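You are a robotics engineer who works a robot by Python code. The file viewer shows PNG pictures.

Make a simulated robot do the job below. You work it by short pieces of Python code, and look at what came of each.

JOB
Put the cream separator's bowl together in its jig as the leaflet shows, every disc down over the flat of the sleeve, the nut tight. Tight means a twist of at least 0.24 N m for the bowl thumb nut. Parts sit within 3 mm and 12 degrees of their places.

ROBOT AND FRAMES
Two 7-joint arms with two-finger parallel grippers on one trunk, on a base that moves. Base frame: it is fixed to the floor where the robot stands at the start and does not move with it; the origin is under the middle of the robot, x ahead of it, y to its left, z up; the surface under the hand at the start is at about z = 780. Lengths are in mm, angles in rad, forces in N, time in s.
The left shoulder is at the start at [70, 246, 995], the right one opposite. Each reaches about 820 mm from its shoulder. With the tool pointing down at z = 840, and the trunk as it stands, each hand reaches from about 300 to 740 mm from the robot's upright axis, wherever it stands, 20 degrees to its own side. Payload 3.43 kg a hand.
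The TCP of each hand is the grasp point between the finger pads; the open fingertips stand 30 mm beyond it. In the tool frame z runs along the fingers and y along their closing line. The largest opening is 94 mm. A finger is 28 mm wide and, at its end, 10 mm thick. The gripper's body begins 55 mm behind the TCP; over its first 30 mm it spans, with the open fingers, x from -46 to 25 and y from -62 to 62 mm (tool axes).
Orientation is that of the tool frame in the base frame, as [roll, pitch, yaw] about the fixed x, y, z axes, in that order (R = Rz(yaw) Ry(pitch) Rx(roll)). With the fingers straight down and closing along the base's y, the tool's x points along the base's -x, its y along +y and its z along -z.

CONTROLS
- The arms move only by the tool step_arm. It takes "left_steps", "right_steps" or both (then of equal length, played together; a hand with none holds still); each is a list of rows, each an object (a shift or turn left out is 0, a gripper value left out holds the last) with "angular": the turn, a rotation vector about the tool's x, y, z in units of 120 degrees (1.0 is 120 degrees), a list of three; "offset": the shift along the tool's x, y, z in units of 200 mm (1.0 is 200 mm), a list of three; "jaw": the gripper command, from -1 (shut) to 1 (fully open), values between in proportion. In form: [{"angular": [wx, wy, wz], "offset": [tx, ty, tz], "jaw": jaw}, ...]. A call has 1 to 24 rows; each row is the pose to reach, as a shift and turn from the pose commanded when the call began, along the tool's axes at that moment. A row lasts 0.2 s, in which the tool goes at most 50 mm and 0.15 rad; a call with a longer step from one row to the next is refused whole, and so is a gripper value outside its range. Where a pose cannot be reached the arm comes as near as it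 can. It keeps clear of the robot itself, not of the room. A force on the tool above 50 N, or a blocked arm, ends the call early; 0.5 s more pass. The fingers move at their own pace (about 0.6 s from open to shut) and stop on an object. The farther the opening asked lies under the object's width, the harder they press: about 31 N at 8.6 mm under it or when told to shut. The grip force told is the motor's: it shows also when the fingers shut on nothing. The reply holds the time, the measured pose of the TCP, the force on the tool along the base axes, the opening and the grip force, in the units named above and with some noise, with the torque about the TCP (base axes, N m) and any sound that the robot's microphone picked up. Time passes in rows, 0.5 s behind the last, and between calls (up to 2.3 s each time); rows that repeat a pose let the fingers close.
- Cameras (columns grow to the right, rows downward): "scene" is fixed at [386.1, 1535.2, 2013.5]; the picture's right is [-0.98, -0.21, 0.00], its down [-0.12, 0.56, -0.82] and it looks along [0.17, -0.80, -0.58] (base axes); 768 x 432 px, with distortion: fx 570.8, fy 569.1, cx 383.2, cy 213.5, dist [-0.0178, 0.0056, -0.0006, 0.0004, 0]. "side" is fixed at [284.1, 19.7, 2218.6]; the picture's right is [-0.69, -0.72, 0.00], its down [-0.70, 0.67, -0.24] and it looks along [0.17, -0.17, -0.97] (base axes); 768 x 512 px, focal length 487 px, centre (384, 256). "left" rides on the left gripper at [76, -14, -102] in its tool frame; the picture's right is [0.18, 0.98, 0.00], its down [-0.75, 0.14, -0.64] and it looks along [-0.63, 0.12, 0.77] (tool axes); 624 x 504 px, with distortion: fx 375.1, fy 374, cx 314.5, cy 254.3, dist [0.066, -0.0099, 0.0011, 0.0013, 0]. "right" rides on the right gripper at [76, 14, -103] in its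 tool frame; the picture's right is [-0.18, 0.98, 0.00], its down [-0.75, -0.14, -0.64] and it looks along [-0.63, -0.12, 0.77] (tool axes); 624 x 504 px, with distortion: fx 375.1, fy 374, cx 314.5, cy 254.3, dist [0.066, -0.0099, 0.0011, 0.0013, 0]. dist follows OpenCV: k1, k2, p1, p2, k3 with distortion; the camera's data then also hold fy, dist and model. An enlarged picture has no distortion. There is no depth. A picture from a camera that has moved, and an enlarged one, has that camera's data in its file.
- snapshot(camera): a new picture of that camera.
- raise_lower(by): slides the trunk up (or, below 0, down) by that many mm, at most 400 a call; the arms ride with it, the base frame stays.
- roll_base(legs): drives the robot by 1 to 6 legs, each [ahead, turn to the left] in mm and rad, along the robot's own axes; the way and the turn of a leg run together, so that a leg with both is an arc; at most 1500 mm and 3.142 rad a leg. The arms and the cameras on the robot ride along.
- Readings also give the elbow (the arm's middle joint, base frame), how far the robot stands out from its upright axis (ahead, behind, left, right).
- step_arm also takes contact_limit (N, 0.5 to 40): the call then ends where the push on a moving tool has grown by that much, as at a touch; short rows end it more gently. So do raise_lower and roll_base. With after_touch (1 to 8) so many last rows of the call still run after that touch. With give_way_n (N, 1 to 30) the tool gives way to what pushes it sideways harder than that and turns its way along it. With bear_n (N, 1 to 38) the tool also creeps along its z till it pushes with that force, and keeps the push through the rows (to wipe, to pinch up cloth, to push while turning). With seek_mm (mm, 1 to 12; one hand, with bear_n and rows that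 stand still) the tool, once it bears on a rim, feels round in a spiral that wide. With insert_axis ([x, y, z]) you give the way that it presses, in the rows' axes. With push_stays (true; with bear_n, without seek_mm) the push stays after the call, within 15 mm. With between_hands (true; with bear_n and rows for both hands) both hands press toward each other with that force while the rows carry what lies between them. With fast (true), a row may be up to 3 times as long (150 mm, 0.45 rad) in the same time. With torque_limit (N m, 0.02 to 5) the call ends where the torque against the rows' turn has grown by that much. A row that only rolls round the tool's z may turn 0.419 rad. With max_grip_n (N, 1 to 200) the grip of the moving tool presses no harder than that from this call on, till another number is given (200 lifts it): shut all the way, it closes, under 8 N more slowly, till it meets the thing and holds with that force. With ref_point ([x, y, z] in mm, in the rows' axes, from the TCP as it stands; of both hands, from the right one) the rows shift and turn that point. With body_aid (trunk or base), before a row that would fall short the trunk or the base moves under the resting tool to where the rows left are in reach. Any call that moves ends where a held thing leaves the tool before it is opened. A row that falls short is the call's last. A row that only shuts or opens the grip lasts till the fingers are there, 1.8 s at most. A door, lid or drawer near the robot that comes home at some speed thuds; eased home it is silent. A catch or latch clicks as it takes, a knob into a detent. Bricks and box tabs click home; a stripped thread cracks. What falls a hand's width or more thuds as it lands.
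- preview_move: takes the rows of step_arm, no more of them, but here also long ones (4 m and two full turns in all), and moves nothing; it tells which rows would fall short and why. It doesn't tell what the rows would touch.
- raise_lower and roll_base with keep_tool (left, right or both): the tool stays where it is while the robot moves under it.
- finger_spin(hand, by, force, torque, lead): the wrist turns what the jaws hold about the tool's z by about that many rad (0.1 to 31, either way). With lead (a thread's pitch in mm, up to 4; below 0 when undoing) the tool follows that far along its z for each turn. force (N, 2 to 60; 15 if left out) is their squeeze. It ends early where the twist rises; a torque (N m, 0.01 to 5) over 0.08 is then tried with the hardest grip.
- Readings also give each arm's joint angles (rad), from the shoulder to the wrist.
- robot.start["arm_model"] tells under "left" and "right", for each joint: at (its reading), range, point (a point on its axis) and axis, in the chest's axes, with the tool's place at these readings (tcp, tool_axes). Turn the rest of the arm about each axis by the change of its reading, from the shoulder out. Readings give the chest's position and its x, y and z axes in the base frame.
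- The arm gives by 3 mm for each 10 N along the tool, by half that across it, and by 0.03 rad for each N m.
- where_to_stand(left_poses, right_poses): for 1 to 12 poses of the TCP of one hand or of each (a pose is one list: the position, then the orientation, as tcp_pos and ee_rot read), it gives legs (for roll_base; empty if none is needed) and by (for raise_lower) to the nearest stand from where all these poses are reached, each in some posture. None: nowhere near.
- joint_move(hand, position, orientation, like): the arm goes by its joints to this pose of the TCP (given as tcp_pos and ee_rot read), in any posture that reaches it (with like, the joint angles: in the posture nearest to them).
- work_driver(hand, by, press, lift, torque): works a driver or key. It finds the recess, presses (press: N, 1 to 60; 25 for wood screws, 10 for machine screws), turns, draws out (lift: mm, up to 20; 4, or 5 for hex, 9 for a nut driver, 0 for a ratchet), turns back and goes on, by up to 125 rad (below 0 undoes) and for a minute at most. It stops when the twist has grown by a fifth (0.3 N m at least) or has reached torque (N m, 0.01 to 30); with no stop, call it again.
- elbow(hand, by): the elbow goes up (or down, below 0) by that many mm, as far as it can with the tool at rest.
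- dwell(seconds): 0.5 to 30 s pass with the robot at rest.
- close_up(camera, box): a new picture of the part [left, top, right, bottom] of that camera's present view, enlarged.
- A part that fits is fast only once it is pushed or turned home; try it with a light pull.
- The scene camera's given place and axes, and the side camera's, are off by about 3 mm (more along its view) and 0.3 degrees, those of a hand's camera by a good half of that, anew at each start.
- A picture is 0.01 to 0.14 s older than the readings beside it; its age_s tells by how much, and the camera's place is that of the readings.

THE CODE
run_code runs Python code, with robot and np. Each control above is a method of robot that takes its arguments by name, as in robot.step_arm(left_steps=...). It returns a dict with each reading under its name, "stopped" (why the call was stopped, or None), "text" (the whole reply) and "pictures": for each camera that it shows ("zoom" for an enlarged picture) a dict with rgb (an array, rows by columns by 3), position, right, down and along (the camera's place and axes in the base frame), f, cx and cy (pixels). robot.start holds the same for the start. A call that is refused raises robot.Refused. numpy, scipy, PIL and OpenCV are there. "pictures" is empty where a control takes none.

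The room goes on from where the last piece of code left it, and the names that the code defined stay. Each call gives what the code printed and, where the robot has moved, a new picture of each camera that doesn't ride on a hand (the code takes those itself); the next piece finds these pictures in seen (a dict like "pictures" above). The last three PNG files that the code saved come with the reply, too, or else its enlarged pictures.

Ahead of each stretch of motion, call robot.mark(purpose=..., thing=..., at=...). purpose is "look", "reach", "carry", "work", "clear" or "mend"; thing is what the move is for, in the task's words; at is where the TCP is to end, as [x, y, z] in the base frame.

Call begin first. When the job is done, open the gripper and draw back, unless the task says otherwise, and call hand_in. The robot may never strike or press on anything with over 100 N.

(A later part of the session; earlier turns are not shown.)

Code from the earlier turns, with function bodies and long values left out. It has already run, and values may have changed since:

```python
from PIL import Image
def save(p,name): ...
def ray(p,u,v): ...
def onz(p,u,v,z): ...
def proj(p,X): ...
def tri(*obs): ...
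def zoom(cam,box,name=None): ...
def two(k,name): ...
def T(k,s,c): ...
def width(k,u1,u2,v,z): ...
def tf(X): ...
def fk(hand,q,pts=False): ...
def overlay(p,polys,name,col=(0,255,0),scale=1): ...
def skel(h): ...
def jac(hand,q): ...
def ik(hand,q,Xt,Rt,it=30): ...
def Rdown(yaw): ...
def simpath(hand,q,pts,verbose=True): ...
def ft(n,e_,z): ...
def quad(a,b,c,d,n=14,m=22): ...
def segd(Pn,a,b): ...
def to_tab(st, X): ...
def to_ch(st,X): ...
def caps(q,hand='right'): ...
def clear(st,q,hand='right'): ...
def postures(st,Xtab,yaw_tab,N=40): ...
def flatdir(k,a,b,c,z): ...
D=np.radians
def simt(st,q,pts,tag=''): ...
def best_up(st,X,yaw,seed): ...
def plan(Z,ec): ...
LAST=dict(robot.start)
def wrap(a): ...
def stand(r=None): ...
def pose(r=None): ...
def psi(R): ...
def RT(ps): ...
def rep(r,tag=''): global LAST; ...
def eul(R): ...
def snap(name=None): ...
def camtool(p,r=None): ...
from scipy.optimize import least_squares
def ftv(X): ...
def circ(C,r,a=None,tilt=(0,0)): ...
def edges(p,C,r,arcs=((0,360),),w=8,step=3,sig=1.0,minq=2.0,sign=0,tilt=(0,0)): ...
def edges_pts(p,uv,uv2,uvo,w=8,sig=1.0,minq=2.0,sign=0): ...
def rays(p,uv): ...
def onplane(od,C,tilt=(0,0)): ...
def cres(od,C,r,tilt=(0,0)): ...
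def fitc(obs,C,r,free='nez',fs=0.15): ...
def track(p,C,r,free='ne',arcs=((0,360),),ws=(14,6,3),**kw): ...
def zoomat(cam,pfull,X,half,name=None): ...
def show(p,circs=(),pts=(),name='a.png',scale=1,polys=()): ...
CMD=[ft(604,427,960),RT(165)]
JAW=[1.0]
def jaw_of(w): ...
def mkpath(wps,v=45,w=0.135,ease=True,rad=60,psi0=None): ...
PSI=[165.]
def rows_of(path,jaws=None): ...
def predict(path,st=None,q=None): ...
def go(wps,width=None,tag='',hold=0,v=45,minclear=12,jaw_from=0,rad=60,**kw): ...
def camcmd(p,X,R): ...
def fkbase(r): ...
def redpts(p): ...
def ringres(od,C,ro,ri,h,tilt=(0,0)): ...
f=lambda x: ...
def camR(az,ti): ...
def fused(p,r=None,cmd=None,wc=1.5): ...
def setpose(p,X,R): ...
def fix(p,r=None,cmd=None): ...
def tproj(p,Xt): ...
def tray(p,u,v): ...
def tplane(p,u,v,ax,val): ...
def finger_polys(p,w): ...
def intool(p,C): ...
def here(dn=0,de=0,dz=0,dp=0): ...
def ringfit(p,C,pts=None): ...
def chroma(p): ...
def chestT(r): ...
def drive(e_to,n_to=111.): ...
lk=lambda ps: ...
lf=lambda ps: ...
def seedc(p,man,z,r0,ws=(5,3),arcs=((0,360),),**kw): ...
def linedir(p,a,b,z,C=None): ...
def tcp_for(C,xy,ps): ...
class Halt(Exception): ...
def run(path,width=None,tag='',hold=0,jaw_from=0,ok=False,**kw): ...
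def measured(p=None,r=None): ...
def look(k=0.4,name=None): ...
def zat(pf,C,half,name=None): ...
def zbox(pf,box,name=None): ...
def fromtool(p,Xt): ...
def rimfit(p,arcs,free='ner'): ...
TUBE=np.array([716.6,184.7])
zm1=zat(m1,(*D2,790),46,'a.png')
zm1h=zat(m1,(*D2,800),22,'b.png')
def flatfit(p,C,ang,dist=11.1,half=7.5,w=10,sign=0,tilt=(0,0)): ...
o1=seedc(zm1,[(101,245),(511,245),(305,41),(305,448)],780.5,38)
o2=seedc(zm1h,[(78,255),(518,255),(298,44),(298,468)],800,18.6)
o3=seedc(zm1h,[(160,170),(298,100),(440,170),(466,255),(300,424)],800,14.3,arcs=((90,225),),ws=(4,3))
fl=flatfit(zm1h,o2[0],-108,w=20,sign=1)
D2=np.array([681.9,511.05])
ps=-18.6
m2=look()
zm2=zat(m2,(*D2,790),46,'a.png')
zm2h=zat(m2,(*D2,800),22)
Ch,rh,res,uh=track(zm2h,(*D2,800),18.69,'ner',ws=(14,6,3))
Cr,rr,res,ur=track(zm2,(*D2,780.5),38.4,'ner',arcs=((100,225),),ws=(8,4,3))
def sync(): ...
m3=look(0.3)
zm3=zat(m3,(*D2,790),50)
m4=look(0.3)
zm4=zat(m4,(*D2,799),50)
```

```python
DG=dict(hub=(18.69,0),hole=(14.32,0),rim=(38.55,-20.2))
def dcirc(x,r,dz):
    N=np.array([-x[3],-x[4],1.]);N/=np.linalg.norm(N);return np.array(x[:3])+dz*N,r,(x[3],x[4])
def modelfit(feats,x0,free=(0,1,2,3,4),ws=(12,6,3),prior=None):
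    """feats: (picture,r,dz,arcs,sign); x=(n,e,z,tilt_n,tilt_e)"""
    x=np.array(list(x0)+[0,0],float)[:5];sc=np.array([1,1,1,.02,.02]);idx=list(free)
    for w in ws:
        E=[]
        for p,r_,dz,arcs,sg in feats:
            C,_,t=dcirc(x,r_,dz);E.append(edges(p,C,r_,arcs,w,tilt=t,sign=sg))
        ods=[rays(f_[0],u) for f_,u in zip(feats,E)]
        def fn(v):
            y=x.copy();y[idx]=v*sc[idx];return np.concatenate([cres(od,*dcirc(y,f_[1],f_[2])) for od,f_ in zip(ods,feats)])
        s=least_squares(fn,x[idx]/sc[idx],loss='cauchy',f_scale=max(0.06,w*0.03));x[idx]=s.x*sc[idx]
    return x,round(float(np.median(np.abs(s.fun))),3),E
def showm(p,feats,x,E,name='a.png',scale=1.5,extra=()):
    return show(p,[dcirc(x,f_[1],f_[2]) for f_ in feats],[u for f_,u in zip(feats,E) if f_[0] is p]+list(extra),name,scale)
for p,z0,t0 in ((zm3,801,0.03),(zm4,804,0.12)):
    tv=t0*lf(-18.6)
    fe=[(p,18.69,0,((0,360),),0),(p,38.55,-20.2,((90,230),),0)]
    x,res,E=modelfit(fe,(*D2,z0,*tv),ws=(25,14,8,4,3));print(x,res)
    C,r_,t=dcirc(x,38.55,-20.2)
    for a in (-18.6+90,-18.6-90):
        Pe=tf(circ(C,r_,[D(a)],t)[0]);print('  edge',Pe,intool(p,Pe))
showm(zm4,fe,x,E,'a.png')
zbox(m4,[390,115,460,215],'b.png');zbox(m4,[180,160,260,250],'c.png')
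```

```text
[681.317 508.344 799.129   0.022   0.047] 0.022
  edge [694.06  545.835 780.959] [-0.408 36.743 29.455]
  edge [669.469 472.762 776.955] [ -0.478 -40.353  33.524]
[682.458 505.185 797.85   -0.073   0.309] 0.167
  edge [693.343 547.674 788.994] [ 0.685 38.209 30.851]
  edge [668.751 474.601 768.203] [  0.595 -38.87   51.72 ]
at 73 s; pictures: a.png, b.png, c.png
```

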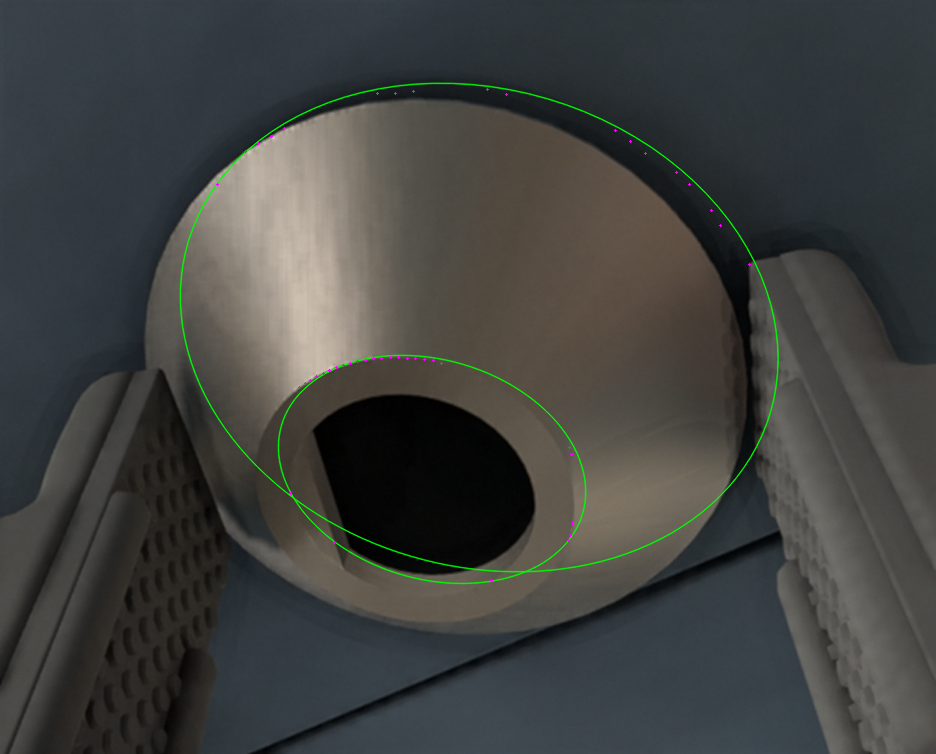

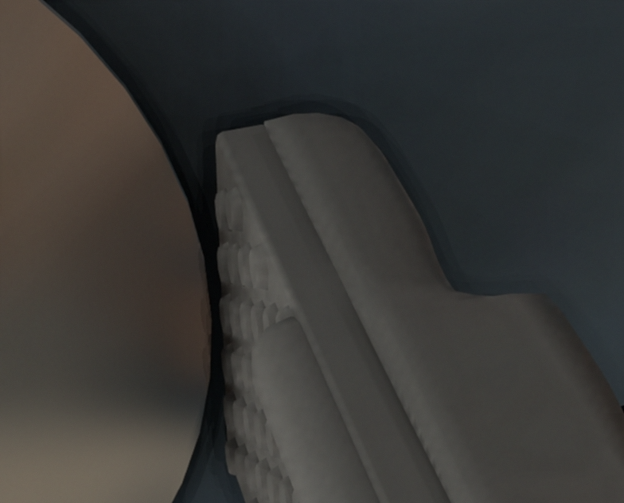

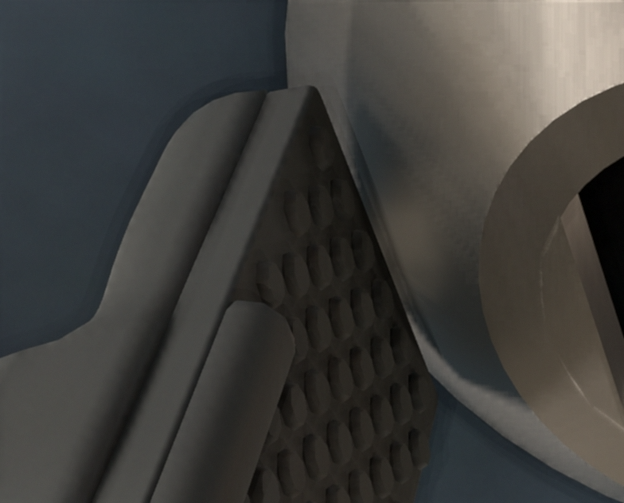

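```python
robot.mark(purpose='mend',thing='disc 1',at=ft(*D2,808).round().tolist())
CMD[0]=ft(*D2,818.2)
run(np.array([here(dz=-1),here(dz=-2.5),here(dz=-4)]),width=92,tag='let down')
m5=look(0.4);zm5=zat(m5,(*D2,790),50);zm5h=zat(m5,(*D2,800),26)
def discfit(pf,C0,ang,free=(0,1),ws=(30,14,7,3),name='a.png',z=None):
    pw=zat(pf,(C0[0],C0[1],C0[2]-10),48);ph=zat(pf,C0,25)
    c=psi(pf['tool'][1])+190
    fe=[(ph,18.69,0,((0,360),),0),(pw,38.55,-20.2,((c-65,c+65),),0)]
    fh=[(ph,14.32,0,((c-60,c+60),),1)]
    x,res,E=modelfit([fe[0]],C0,free=[f_ for f_ in free if f_<2],ws=ws[:2])
    x,res,E=modelfit(fe,x,free=free,ws=ws[1:])
    fl=flatfit(ph,x[:3],ang,w=20,sign=1,tilt=x[3:])
    im=np.hstack([showm(ph,fe[:1],x,E[:1],None,1,[fl[3]]),showm(pw,fe,x,E,None,1)]) if ph['rgb'].shape==pw['rgb'].shape else showm(pw,fe,x,E,None,1)
    if name: Image.fromarray(im).save(name)
    print('disc',x.round(3),'res',res,'flat',np.round(fl[:3],2),'in tool',intool(pf,x[:3]).round(2))
    return x,fl[0]
x,fa=discfit(m5,(681.3,508.5,800.2),-108.6)
```

```text
let down t 74.0 stop: None | tcp [681.7 510.6 814.9] psi -18.5 zaxis [-0.001  0.004] | F [ 0.2  0.4 -1.5] T [-0.03 -0.02  0.01] w 92.4 g 0.1
    q [ 1.83  0.2  -0.81  1.43  1.36 -0.99  0.81] elb [ 438.  427. 1219.] stand [ 109.7   81.6   90.  1164.6] (100, 'fing2', 'sep')
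     {"right joints allow a turn about the tool's z of": [2.094, -5.061]}
   meas-est [-0.21 -0.72  0.29] [ 0.005 -0.002  0.001]
disc [681.115 509.146 800.2     0.      0.   ] res 0.044 flat [-108.04   11.      0.  ] in tool [ 0.13 -1.79 14.11]
at 74 s; pictures: scene, side, a.png
```

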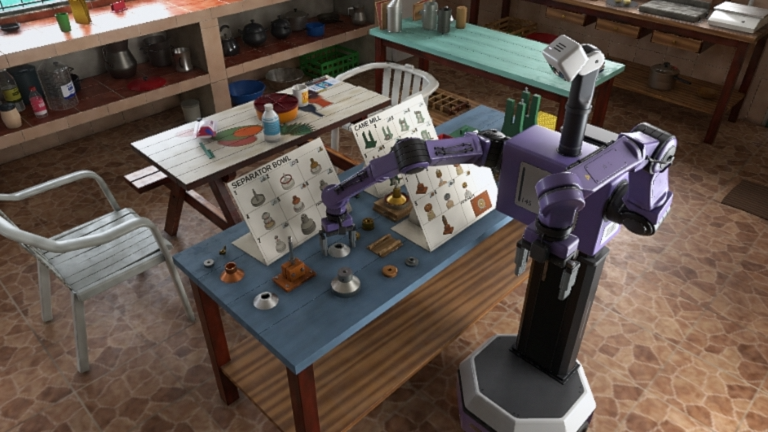

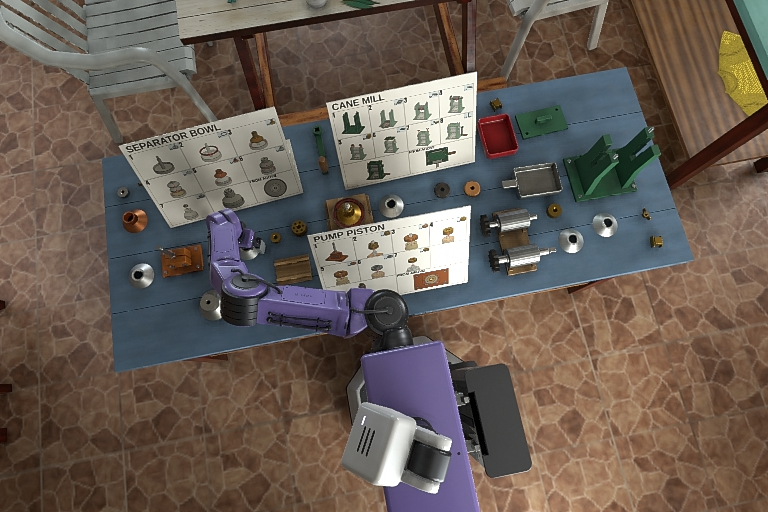

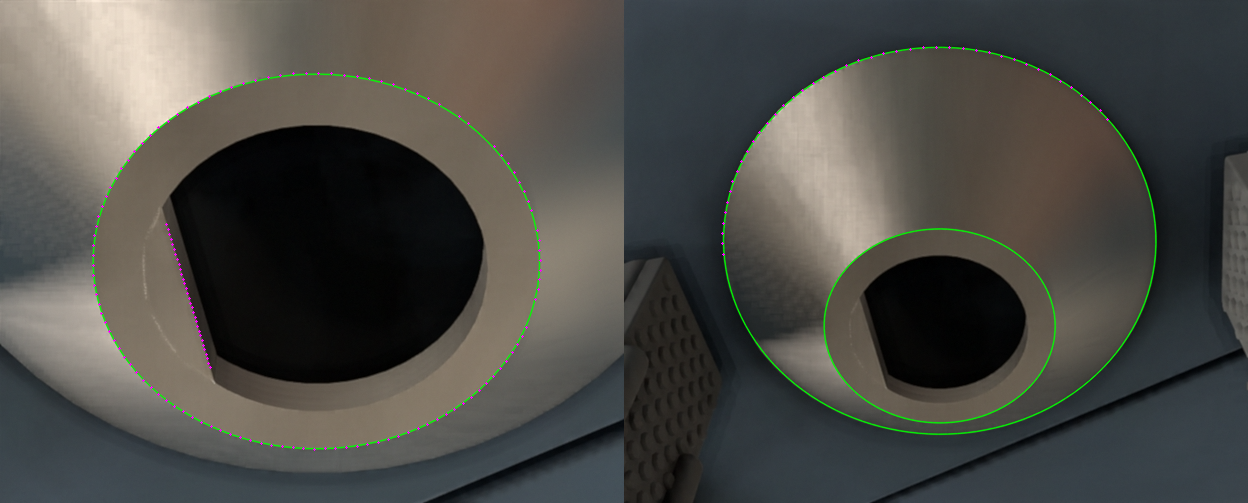

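```python
D2=x[:2].copy();ps=-18.1
run(np.array([(*D2,812,ps),(*D2,809.5,ps),(*D2,807.2,ps)]),width=83,hold=2,tag='press')
run(np.array([here()]*4),width=0,tag='grip',max_grip_n=14)
m6=snap();m6['raw']=dict(m6);setpose(m6,*measured(m6));zm6=zat(m6,(*D2,790),50,'a.png')
```

```text
press t 75.0 stop: None | tcp [680.9 510.2 809.5] psi -18.0 zaxis [ 0.001 -0.001] | F [0.3 0.8 6.8] T [-0.26  0.02  0.04] w 83.1 g 0.0
    q [ 1.82  0.21 -0.8   1.43  1.35 -0.98  0.8 ] elb [ 436.  430. 1214.] stand [ 109.9   81.5   90.  1164.2] (99, 'fing2', 'sep')
     {'left_mean force': [0.17, -0.06, -0.1], 'right_mean force': [0.33, 0.23, 6.16], "right joints allow a turn about the tool's z of": [2.094, -5.061]}
grip t 76.4 stop: None | tcp [681.2 509.  809.9] psi -18.1 zaxis [0.005 0.002] | F [-0.7 -1.7  7.5] T [-0.01  0.04  0.03] w 77.0 g 12.4
    q [ 1.82  0.2  -0.8   1.43  1.36 -0.97  0.79] elb [ 435.  426. 1214.] stand [ 108.8   79.7   90.  1165.3] (101, 'fing2', 'sep')
     {'left_mean force': [-0.08, -0.08, -0.24], 'right_mean force': [-1.55, -0.76, 6.86], "right joints allow a turn about the tool's z of": [2.094, -5.061]}
at 76 s; pictures: scene, side, a.png
```

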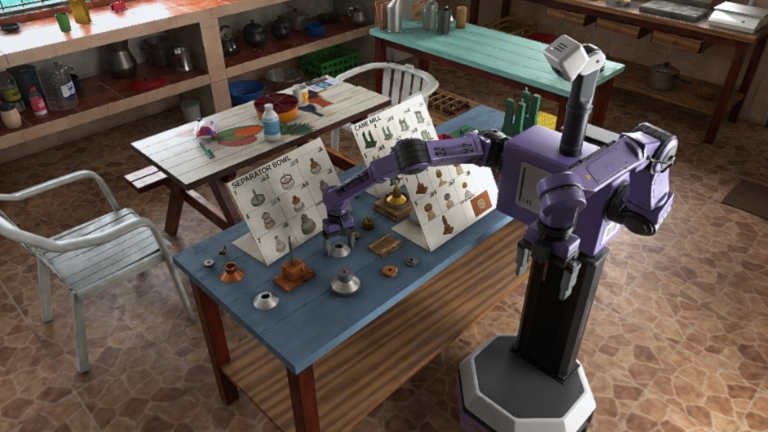

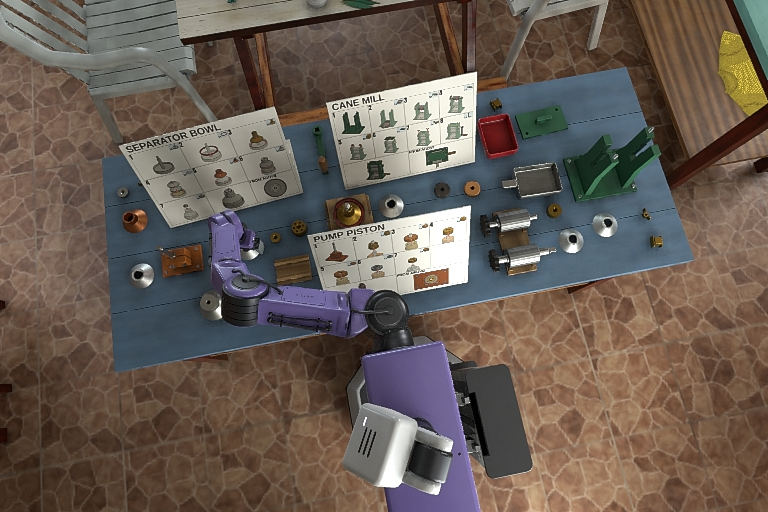

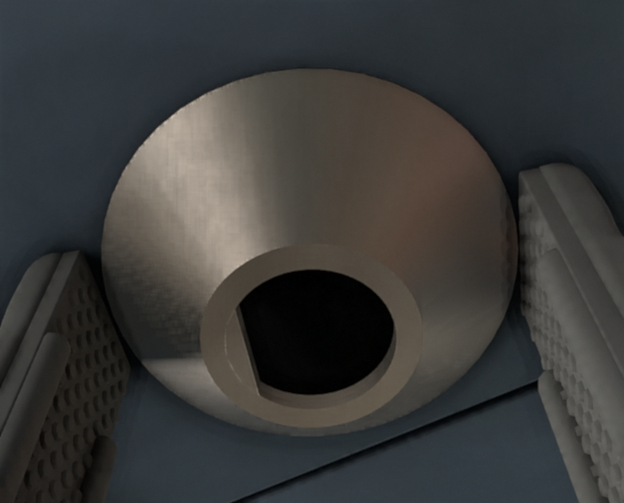

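```python
run(np.array([here(dz=2),here(dz=5),here(dz=9),here(dz=13)]),hold=0,tag='lift')
m7=look(0.4)
def discfit(pf,C0,ang,free=(0,1),ws=(30,14,7,3),name='a.png',hubarc=((0,360),)):
    pw=zat(pf,(C0[0],C0[1],C0[2]-10),48);ph=zat(pf,C0,25)
    c=psi(pf['tool'][1])+170
    fe=[(ph,18.69,0,hubarc,0),(pw,38.55,-20.2,((c-60,c+70),),0)]
    x,res,E=modelfit([fe[0]],C0,free=[f_ for f_ in free if f_<2],ws=ws[:2])
    x,res,E=modelfit(fe,x,free=free,ws=ws[1:])
    fl=flatfit(ph,x[:3],ang,w=20,sign=1,tilt=x[3:])
    a_=showm(ph,fe[:1],x,E[:1],None,1,[fl[3]]);b_=showm(pw,fe,x,E,None,1);H=min(len(a_),len(b_))
    if name: Image.fromarray(np.hstack([a_[:H],b_[:H]])).save(name)
    print('disc',x.round(3),'res',res,'flat',np.round(fl[:3],2),'in tool',intool(pf,x[:3]).round(2))
    return x,fl[0]
x,fa=discfit(m7,fromtool(m7,(0,0,9.7)),-108.1,free=(0,1,2,3,4))
```

```text
lift t 77.8 stop: stopped in row 4 (right hand): the held thing left the tool; the commanded pose is now the measured one | tcp [680.4 509.9 819.6] psi -18.0 zaxis [0.007 0.002] | F [0.  0.9 3.9] T [0.05 0.01 0.02] w 58.6 g 4.1
    q [ 1.85  0.2  -0.81  1.45  1.34 -0.98  0.8 ] elb [ 429.  428. 1219.] stand [ 109.1   80.1   90.  1165.5] (102, 'fing2', 'sep')
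     {"right joints allow a turn about the tool's z of": [2.094, -5.061], 'stopped in row 4 (right hand)': 'the held thing left the tool; the commanded pose is now the measured one'}
Traceback (most recent call last):
  File "code58", line 1, in <module>
    run(np.array([here(dz=2),here(dz=5),here(dz=9),here(dz=13)]),hold=0,tag='lift')
    ~~~^^^^^^^^^^^^^^^^^^^^^^^^^^^^^^^^^^^^^^^^^^^^^^^^^^^^^^^^^^^^^^^^^^^^^^^^^^^^
  File "code44", line 5, in run
    if r['stopped'] and not ok and 'contact_limit' not in kw and 'torque_limit' not in kw: raise Halt(r['stopped'])
                                                                                           ^^^^^^^^^^^^^^^^^^^^^^^^
Halt: stopped in row 4 (right hand): the held thing left the tool; the commanded pose is now the measured one
at 78 s; pictures: scene, side
```

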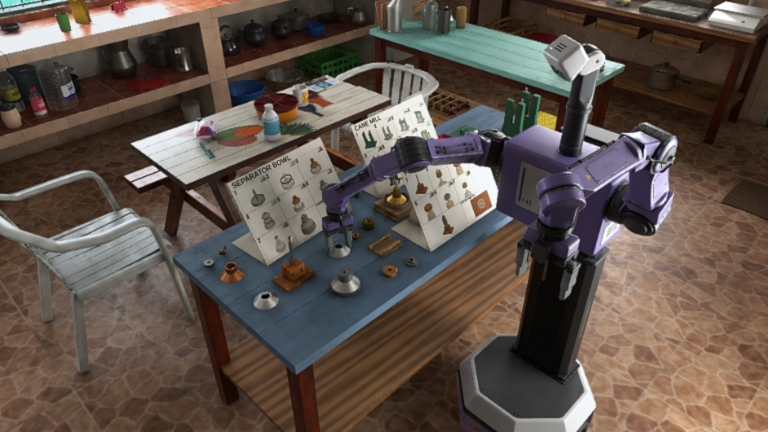

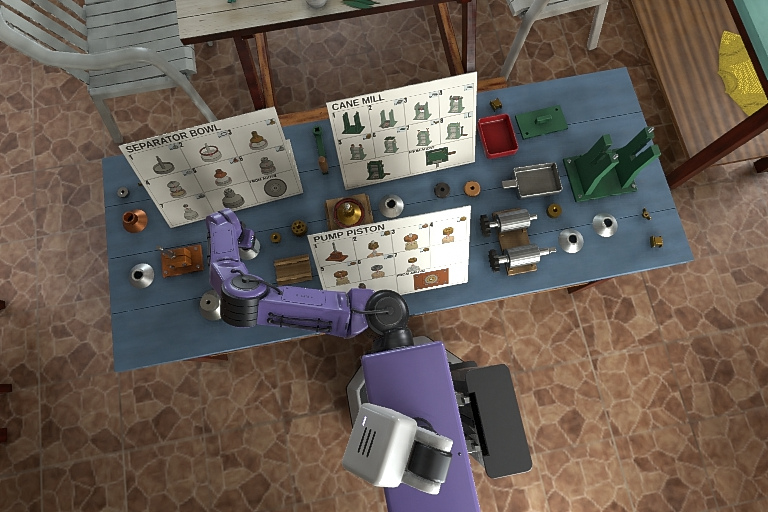

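```python
m7=look(0.4)
def discfit(pf,C0,ang,free=(0,1),ws=(30,14,7,3),name='a.png',hubarc=((0,360),),span=(60,70)):
    pw=zat(pf,(C0[0],C0[1],C0[2]-10),48);ph=zat(pf,C0,25)
    c=psi(pf['tool'][1])+170
    fe=[(ph,18.69,0,hubarc,0),(pw,38.55,-20.2,((c-span[0],c+span[1]),),0)]
    x,res,E=modelfit([fe[0]],C0,free=[f_ for f_ in free if f_<2],ws=ws[:2])
    x,res,E=modelfit(fe,x,free=free,ws=ws[1:])
    fl=flatfit(ph,x[:3],ang,w=20,sign=1,tilt=x[3:])
    a_=showm(ph,fe[:1],x,E[:1],None,1,[fl[3]]);b_=showm(pw,fe,x,E,None,1);H=min(len(a_),len(b_))
    if name: Image.fromarray(np.hstack([a_[:H],b_[:H]])).save(name)
    print('disc',x.round(3),'res',res,'flat',np.round(fl[:3],2),'in tool',intool(pf,x[:3]).round(2))
    return x,fl[0]
x,fa=discfit(m7,(*D2,800.2),-108.1,free=(0,1,2,3,4))
u,v=proj(m7,ft(*(x[:2]+38.5*lk(160)),780))[0]
a=zbox(m7,[u-50,v-30,u+50,v+50])['rgb']
b=zoom('scene',[250,290,282,313])['rgb']
save({'rgb':a},'b.png');save({'rgb':b},'c.png')
```

```text
meas-est [ 0.13 -0.71 -0.46] [-0.  0.  0.]
disc [681.282 509.4   800.625   0.001  -0.002] res 0.022 flat [-108.2    11.01    0.  ] in tool [-0.58  0.21 19.36]
at 78 s; pictures: a.png, b.png, c.png
```

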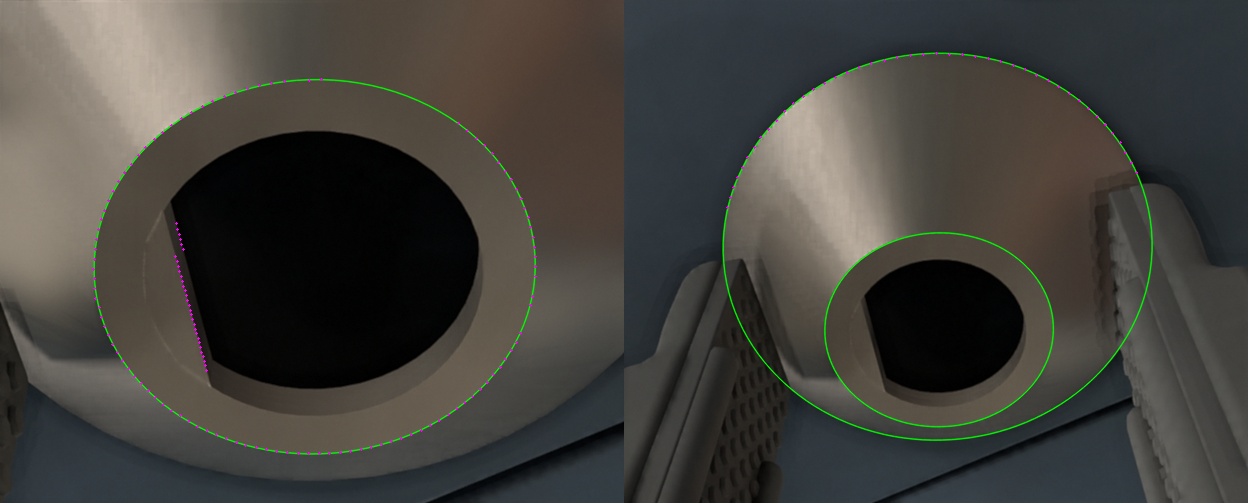

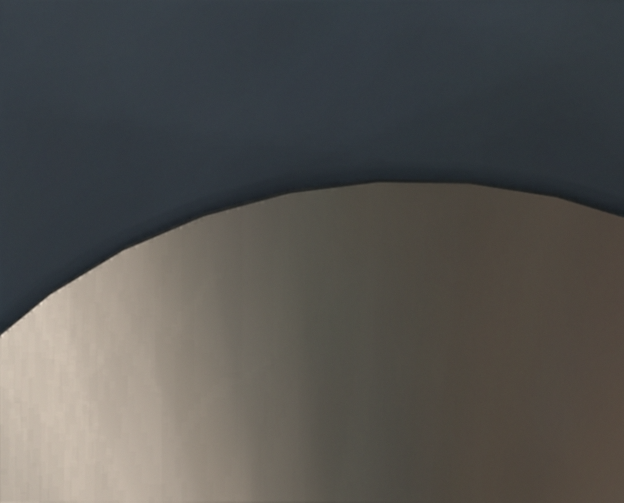

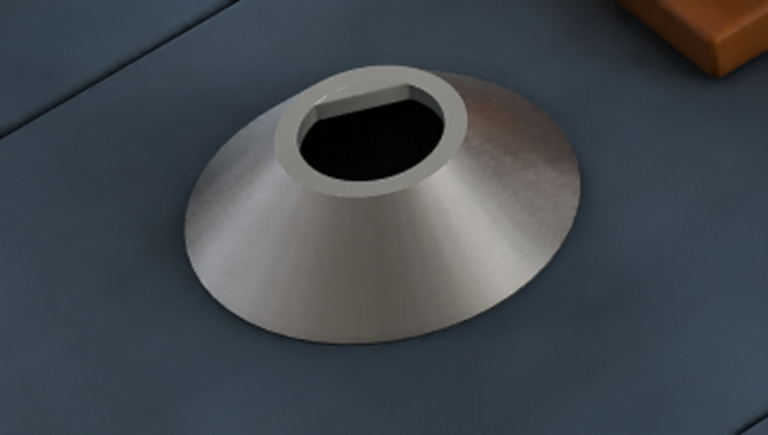

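```python
D2=x[:2].copy();ps=-18.2;JAW[0]=jaw_of(84)
run(np.array([here(),(*D2,816,ps),(*D2,811,ps),(*D2,807,ps),(*D2,804.5,ps)]),width=83,hold=2,tag='press')
def wrench():
    X,R=pose();return R.T@np.array(LAST.get('right_mean force',LAST['right_force'])),R.T@np.array(LAST['right_ft_torque'])
print(wrench())
```

```text
press t 79.9 stop: None | tcp [682.8 510.3 810.6] psi -17.9 zaxis [ 0.001 -0.001] | F [ 1.3  1.8 17.4] T [-0.07  0.15 -0.04] w 82.9 g 0.1
    q [ 1.82  0.22 -0.79  1.41  1.34 -0.97  0.81] elb [ 440.  426. 1218.] stand [ 107.    80.4   90.  1163.7] (100, 'fing2', 'sep')
     {'left_mean force': [0.35, -0.14, 0.49], 'right_mean force': [2.53, 1.14, 16.94], "right joints allow a turn about the tool's z of": [2.094, -5.061]}
(array([ -0.727,   2.672, -16.941]), array([0.112, 0.116, 0.04 ]))
at 80 s; pictures: scene, side
```

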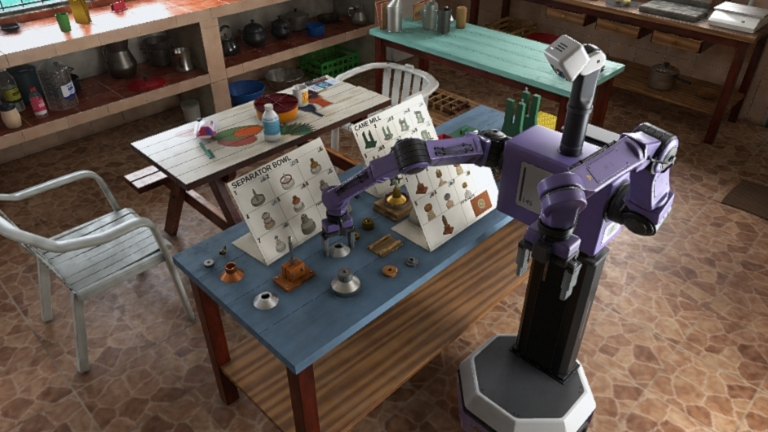

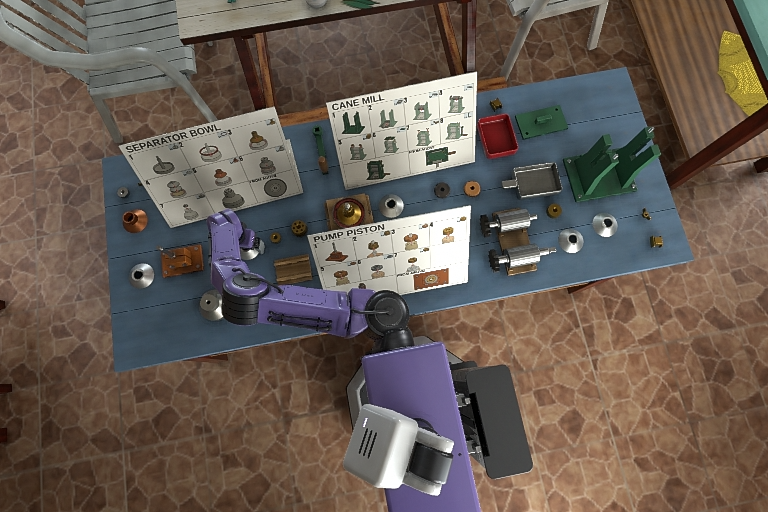

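```python
run(np.array([here()]*4),width=0,tag='grip',max_grip_n=14);print(wrench())
m8=snap();m8['raw']=dict(m8);setpose(m8,*measured(m8));zm8=zat(m8,(*D2,790),50,'a.png')
```

```text
grip t 81.5 stop: None | tcp [681.8 508.7 810.5] psi -18.0 zaxis [-0.     0.002] | F [ 0.2 -2.9 19.7] T [ 0.04 -0.02 -0.05] w 76.6 g 11.9
    q [ 1.82  0.22 -0.79  1.42  1.34 -0.97  0.8 ] elb [ 440.  426. 1218.] stand [ 108.8   79.2   90.  1165.4] (99, 'fing2', 'sep')
     {'left_mean force': [-0.04, -0.09, -0.05], 'right_mean force': [0.23, -0.48, 18.3], "right joints allow a turn about the tool's z of": [2.094, -5.061]}
(array([ -0.5  ,  -0.094, -18.301]), array([-0.044, -0.01 ,  0.05 ]))
at 82 s; pictures: scene, side, a.png
```

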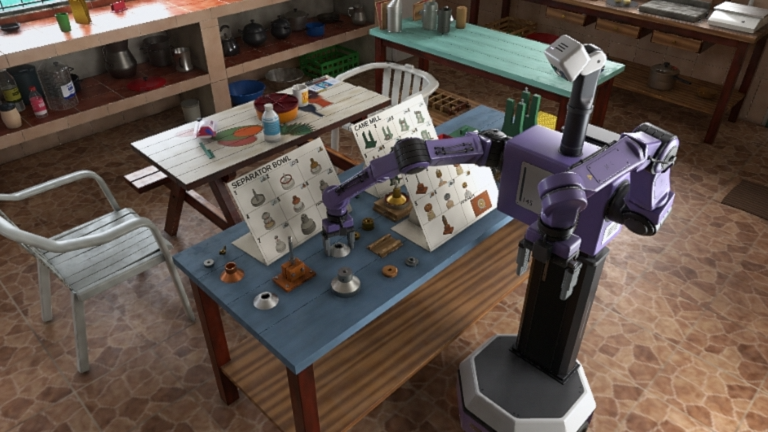

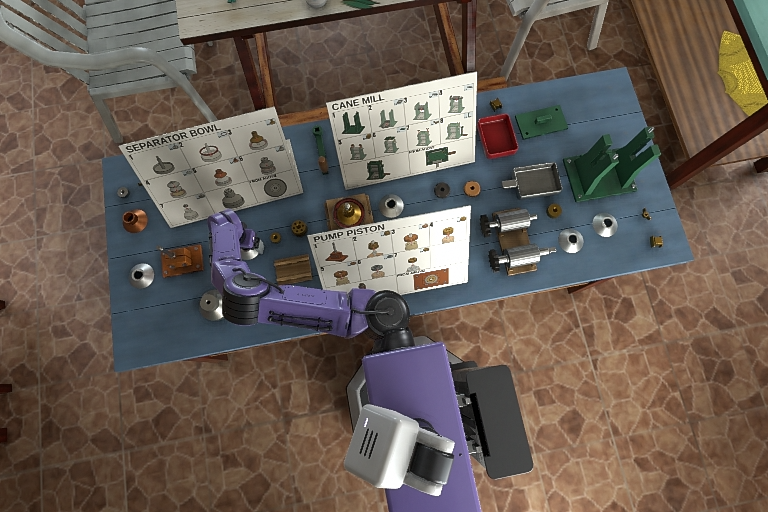

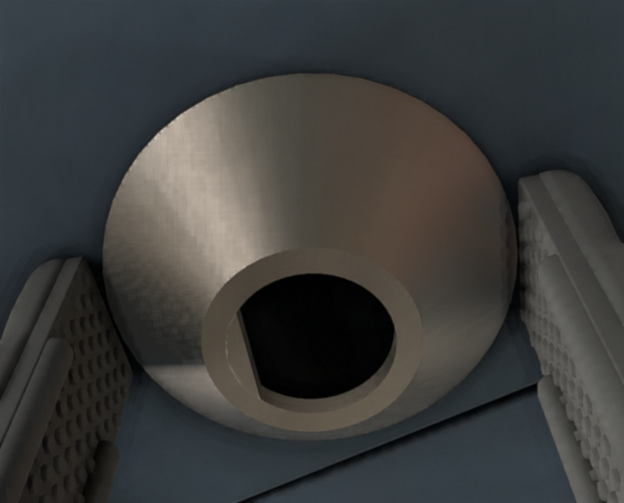

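```python
run(np.array([here(dz=d) for d in (0,2,4,5.5,7,9.5)]),width=0,hold=2,tag='lift',max_grip_n=6,ok=True);print(wrench())
m9=look(0.3);x,fa=discfit(m9,fromtool(m9,(0,0,10)),-108.1,free=(0,1,2,3,4))
```

```text
lift t 83.7 stop: None | tcp [681.8 509.1 813. ] psi -18.3 zaxis [0.001 0.007] | F [ 0.5 -0.2  3.4] T [ 0.17 -0.06  0.02] w 75.6 g 4.1
    q [ 1.84  0.22 -0.79  1.44  1.34 -0.96  0.79] elb [ 439.  425. 1218.] stand [ 109.2   82.5   90.  1164.6] (100, 'fing2', 'sep')
     {'left_mean force': [-0.19, -0.19, -0.18], 'right_mean force': [-0.49, -0.62, 3.06], "right joints allow a turn about the tool's z of": [2.094, -5.061]}
(array([-0.175, -0.75 , -3.065]), array([-0.178, -0.001, -0.02 ]))
   meas-est [ 0.95 -0.24 -1.54] [ 0.006 -0.005 -0.001]
disc [681.322 508.547 805.818   0.009   0.084] res 0.091 flat [-106.08   10.95    0.2 ] in tool [-0.02 -0.85  7.72]
at 84 s; pictures: scene, side, a.png
```

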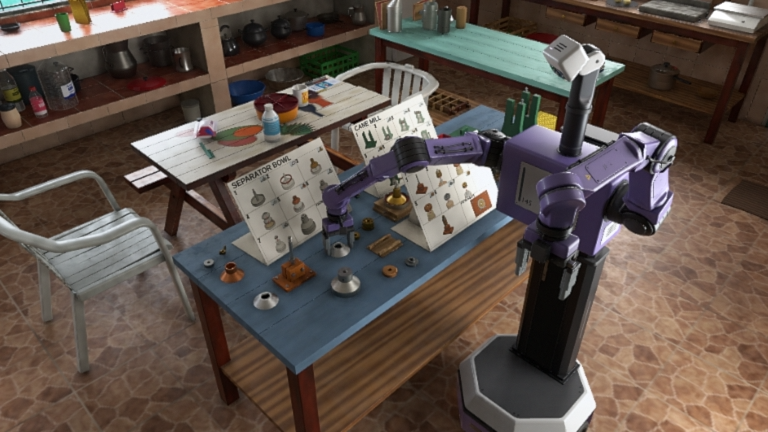

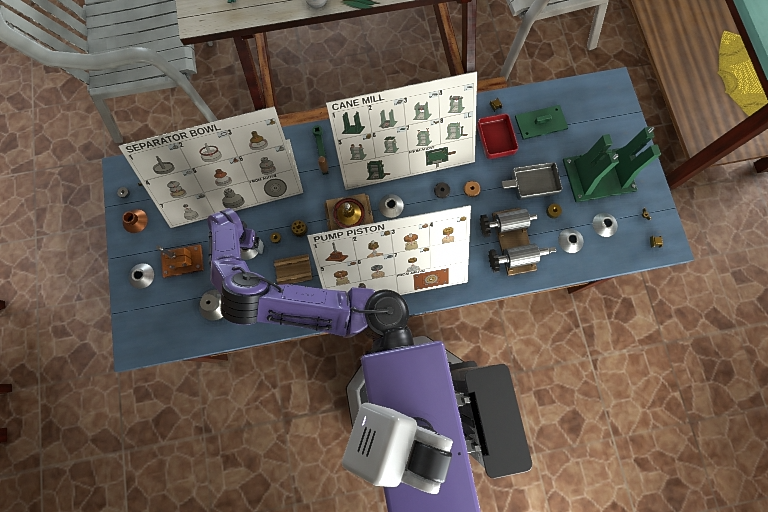

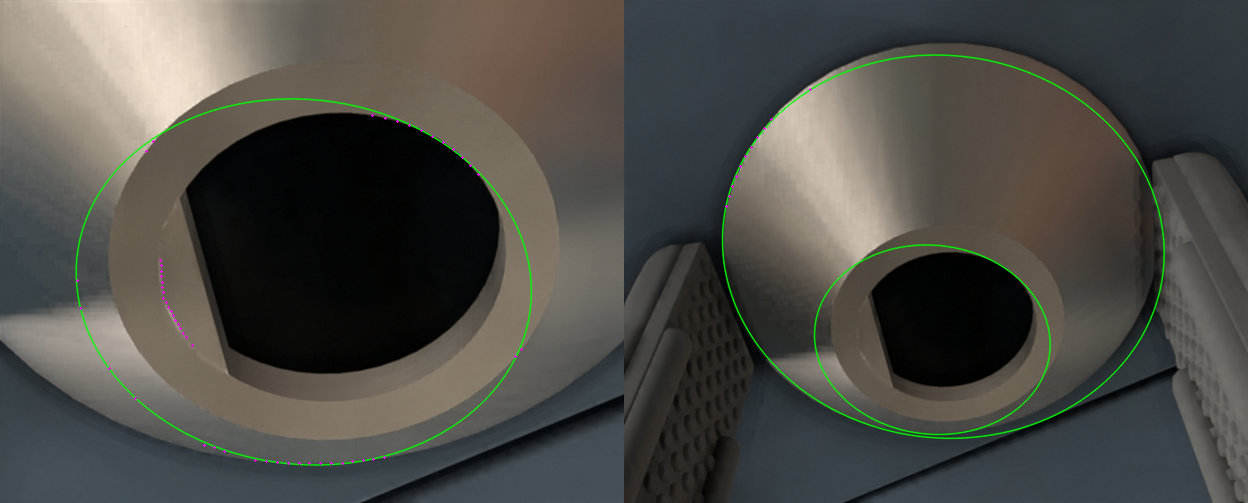

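```python
CMD[0]=ft(*D2,814.0);CMD[1]=RT(-18.2);PSI[0]=-18.2
run(np.array([here(),here(dz=-1),here(dz=-3)]),width=82,tag='let down')
p=snap();p['raw']=dict(p);setpose(p,CMD[0].copy(),CMD[1].copy())
x,fa=discfit(p,(*D2,800.2),-108.1,free=(0,1,2))
D2=x[:2].copy()
run(np.array([(*D2,809.5,-18.2),(*D2,807.6,-18.2)]),hold=2,tag='press');print(wrench())
```

```text
let down t 84.9 stop: None | tcp [682.3 509.3 809.7] psi -18.3 zaxis [ 0.001 -0.001] | F [ 0.5 -1.3  4. ] T [ 0.19  0.02 -0.01] w 82.1 g 0.1
    q [ 1.83  0.22 -0.79  1.42  1.33 -0.96  0.81] elb [ 440.  428. 1214.] stand [ 108.9   82.3   90.  1164.7] (100, 'fing2', 'sep')
     {"right joints allow a turn about the tool's z of": [2.094, -5.061]}
disc [681.247 511.404 801.399   0.      0.   ] res 0.025 flat [-107.94   11.01    0.  ] in tool [0.66 1.89 9.6 ]
press t 85.8 stop: None | tcp [682.4 509.5 809.7] psi -18.3 zaxis [ 0.001 -0.001] | F [ 0.2 -4.9 10.7] T [0.1  0.03 0.06] w 82.0 g 0.1
    q [ 1.82  0.22 -0.79  1.42  1.32 -0.97  0.81] elb [ 440.  427. 1212.] stand [ 109.3   79.7   90.  1164.4] (99, 'fing2', 'sep')
     {'left_mean force': [-0.26, -0.32, -0.37], 'right_mean force': [-1.85, -3.89, 10.5], "right joints allow a turn about the tool's z of": [2.094, -5.061]}
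(array([ -1.891,  -3.882, -10.496]), array([-0.086,  0.059, -0.06 ]))
at 86 s; pictures: scene, side, a.png
```

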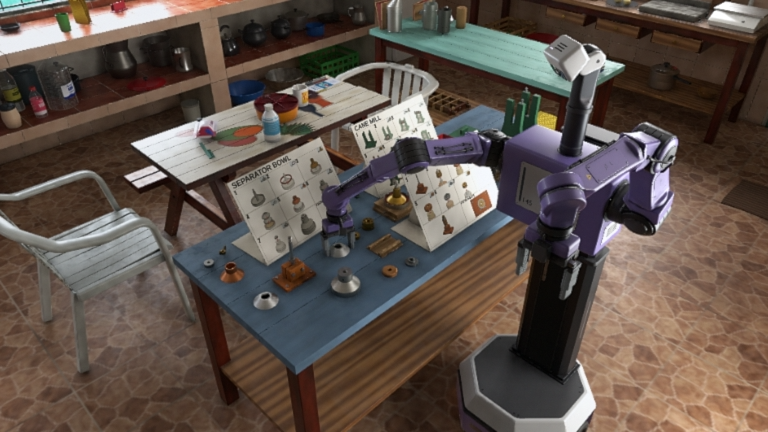

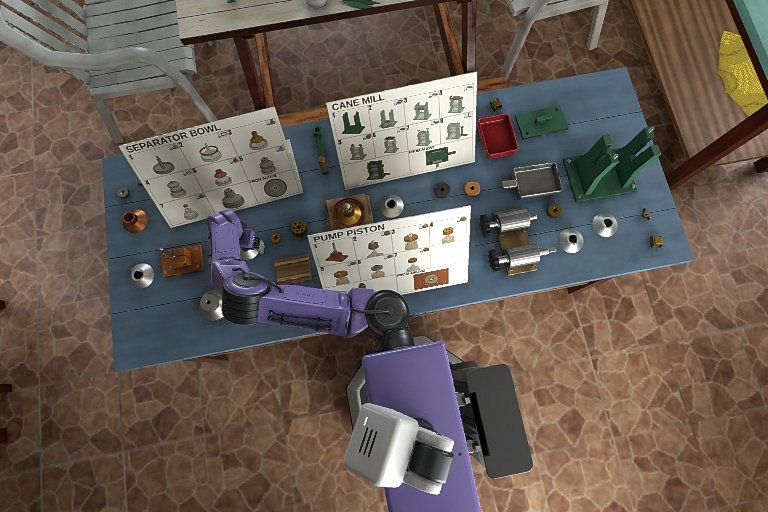

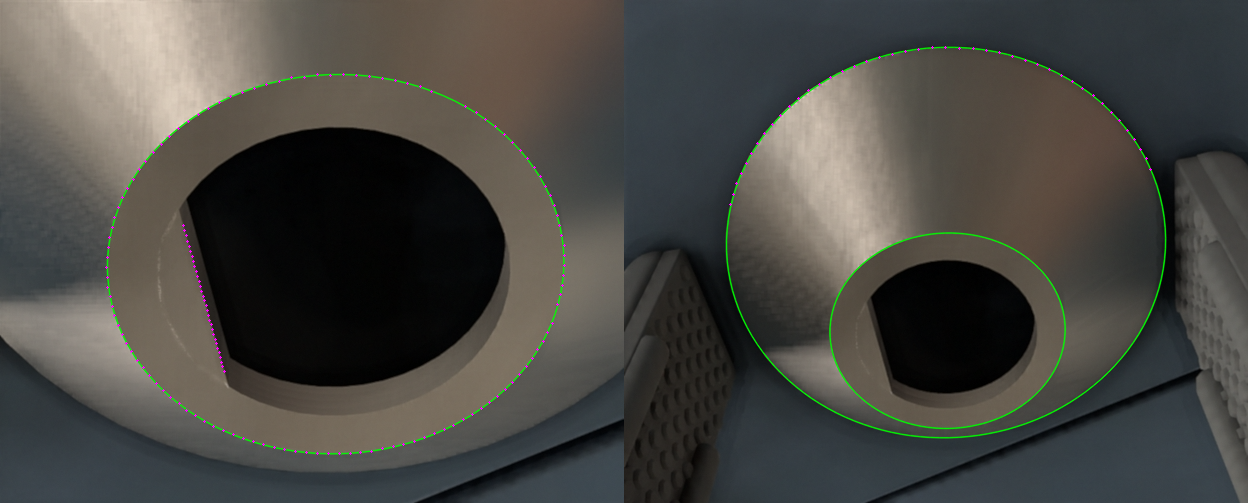

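```python
run(np.array([here(dz=1.7)]),hold=2,tag='ease');print(wrench())
run(np.array([here()]*5),width=0,tag='grip',max_grip_n=4);print(wrench())
p=snap();p['raw']=dict(p);setpose(p,CMD[0].copy(),CMD[1].copy())
x,fa=discfit(p,fromtool(p,(0,0,9.6)),-108.1,free=(0,1,2,3,4))
```

```text
ease t 86.5 stop: None | tcp [682.4 509.5 809.7] psi -18.3 zaxis [ 0.001 -0.001] | F [ 0.3 -4.5  8.8] T [0.13 0.05 0.  ] w 81.9 g 0.1
    q [ 1.83  0.22 -0.79  1.42  1.32 -0.97  0.81] elb [ 439.  422. 1218.] stand [ 109.5   79.9   90.  1164.3] (98, 'fing2', 'sep')
     {'left_mean force': [0.06, 0.06, 0.5], 'right_mean force': [-2.56, -4.57, 8.69], "right joints allow a turn about the tool's z of": [2.094, -5.061]}
(array([-1.976, -4.86 , -8.685]), array([-0.105,  0.083,  0.   ]))
grip t 88.1 stop: None | tcp [680.9 510.4 809.6] psi -18.3 zaxis [-0.    -0.001] | F [-0.4 -2.4  8.1] T [-0.01  0.01  0.03] w 77.7 g 5.4
    q [ 1.83  0.22 -0.79  1.42  1.32 -0.97  0.82] elb [ 439.  422. 1218.] stand [ 109.5   80.3   90.  1164.3] (99, 'fing2', 'sep')
     {'left_mean force': [0.03, 0.11, -0.09], 'right_mean force': [-1.71, -2.42, 8.46], "right joints allow a turn about the tool's z of": [2.094, -5.061]}
(array([-0.82 , -2.852, -8.458]), array([ 0.008,  0.006, -0.03 ]))
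disc [681.271 511.331 799.805  -0.      0.   ] res 0.022 flat [-107.89   11.01    0.  ] in tool [-0.05 -0.06  9.49]
at 88 s; pictures: scene, side, a.png
```

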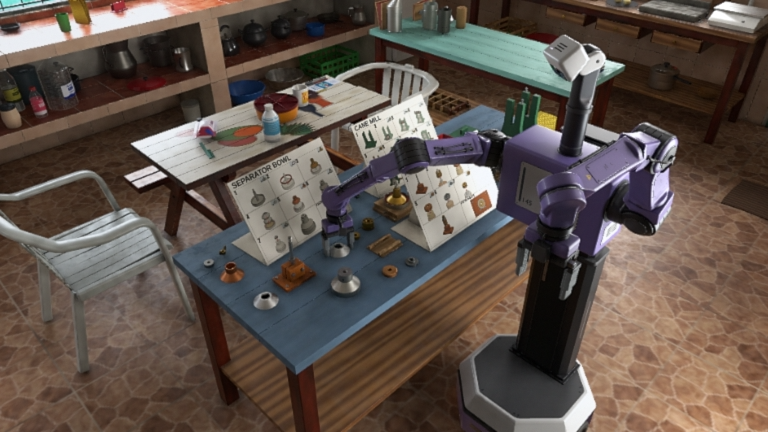

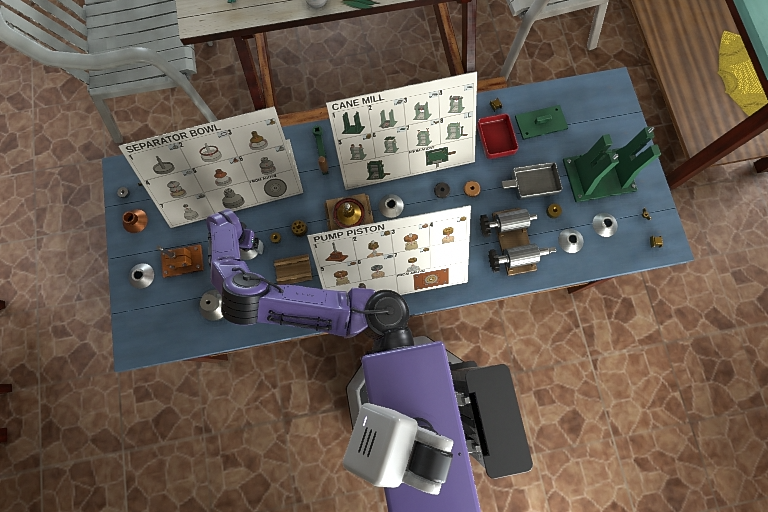

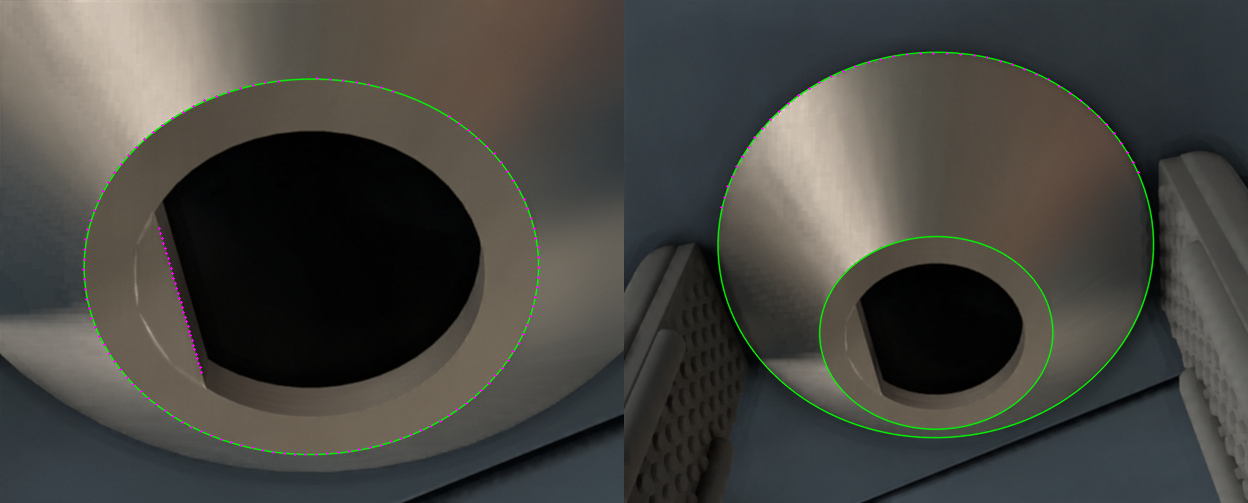

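```python
run(np.array([here(dz=d) for d in (1.5,3,4.5,6,8)]),hold=2,tag='lift',ok=True);print(wrench())
p=snap();p['raw']=dict(p);setpose(p,CMD[0].copy(),CMD[1].copy())
x,fa=discfit(p,fromtool(p,(0,0,10.5)),-108.1,free=(0,1,2,3,4))
```

```text
lift t 89.9 stop: None | tcp [681.3 511.5 815. ] psi -18.2 zaxis [ 0.002 -0.004] | F [-0.1 -0.1  3.9] T [-0.06 -0.02  0.03] w 66.3 g 3.4
    q [ 1.84  0.21 -0.79  1.42  1.31 -0.98  0.83] elb [ 437.  427. 1219.] stand [ 108.8   80.5   90.  1164.9] (101, 'fing2', 'sep')
     {'left_mean force': [-0.24, 0.05, 0.04], 'right_mean force': [-0.28, -0.1, 1.78], "right joints allow a turn about the tool's z of": [2.094, -5.061]}
(array([ 0.092, -0.287, -1.779]), array([ 0.053, -0.034, -0.03 ]))
disc [679.728 512.003 806.287   0.047  -0.026] res 0.044 flat [-107.14   10.3     0.01] in tool [ 1.63  0.09 11.01]
at 90 s; pictures: scene, side, a.png
```

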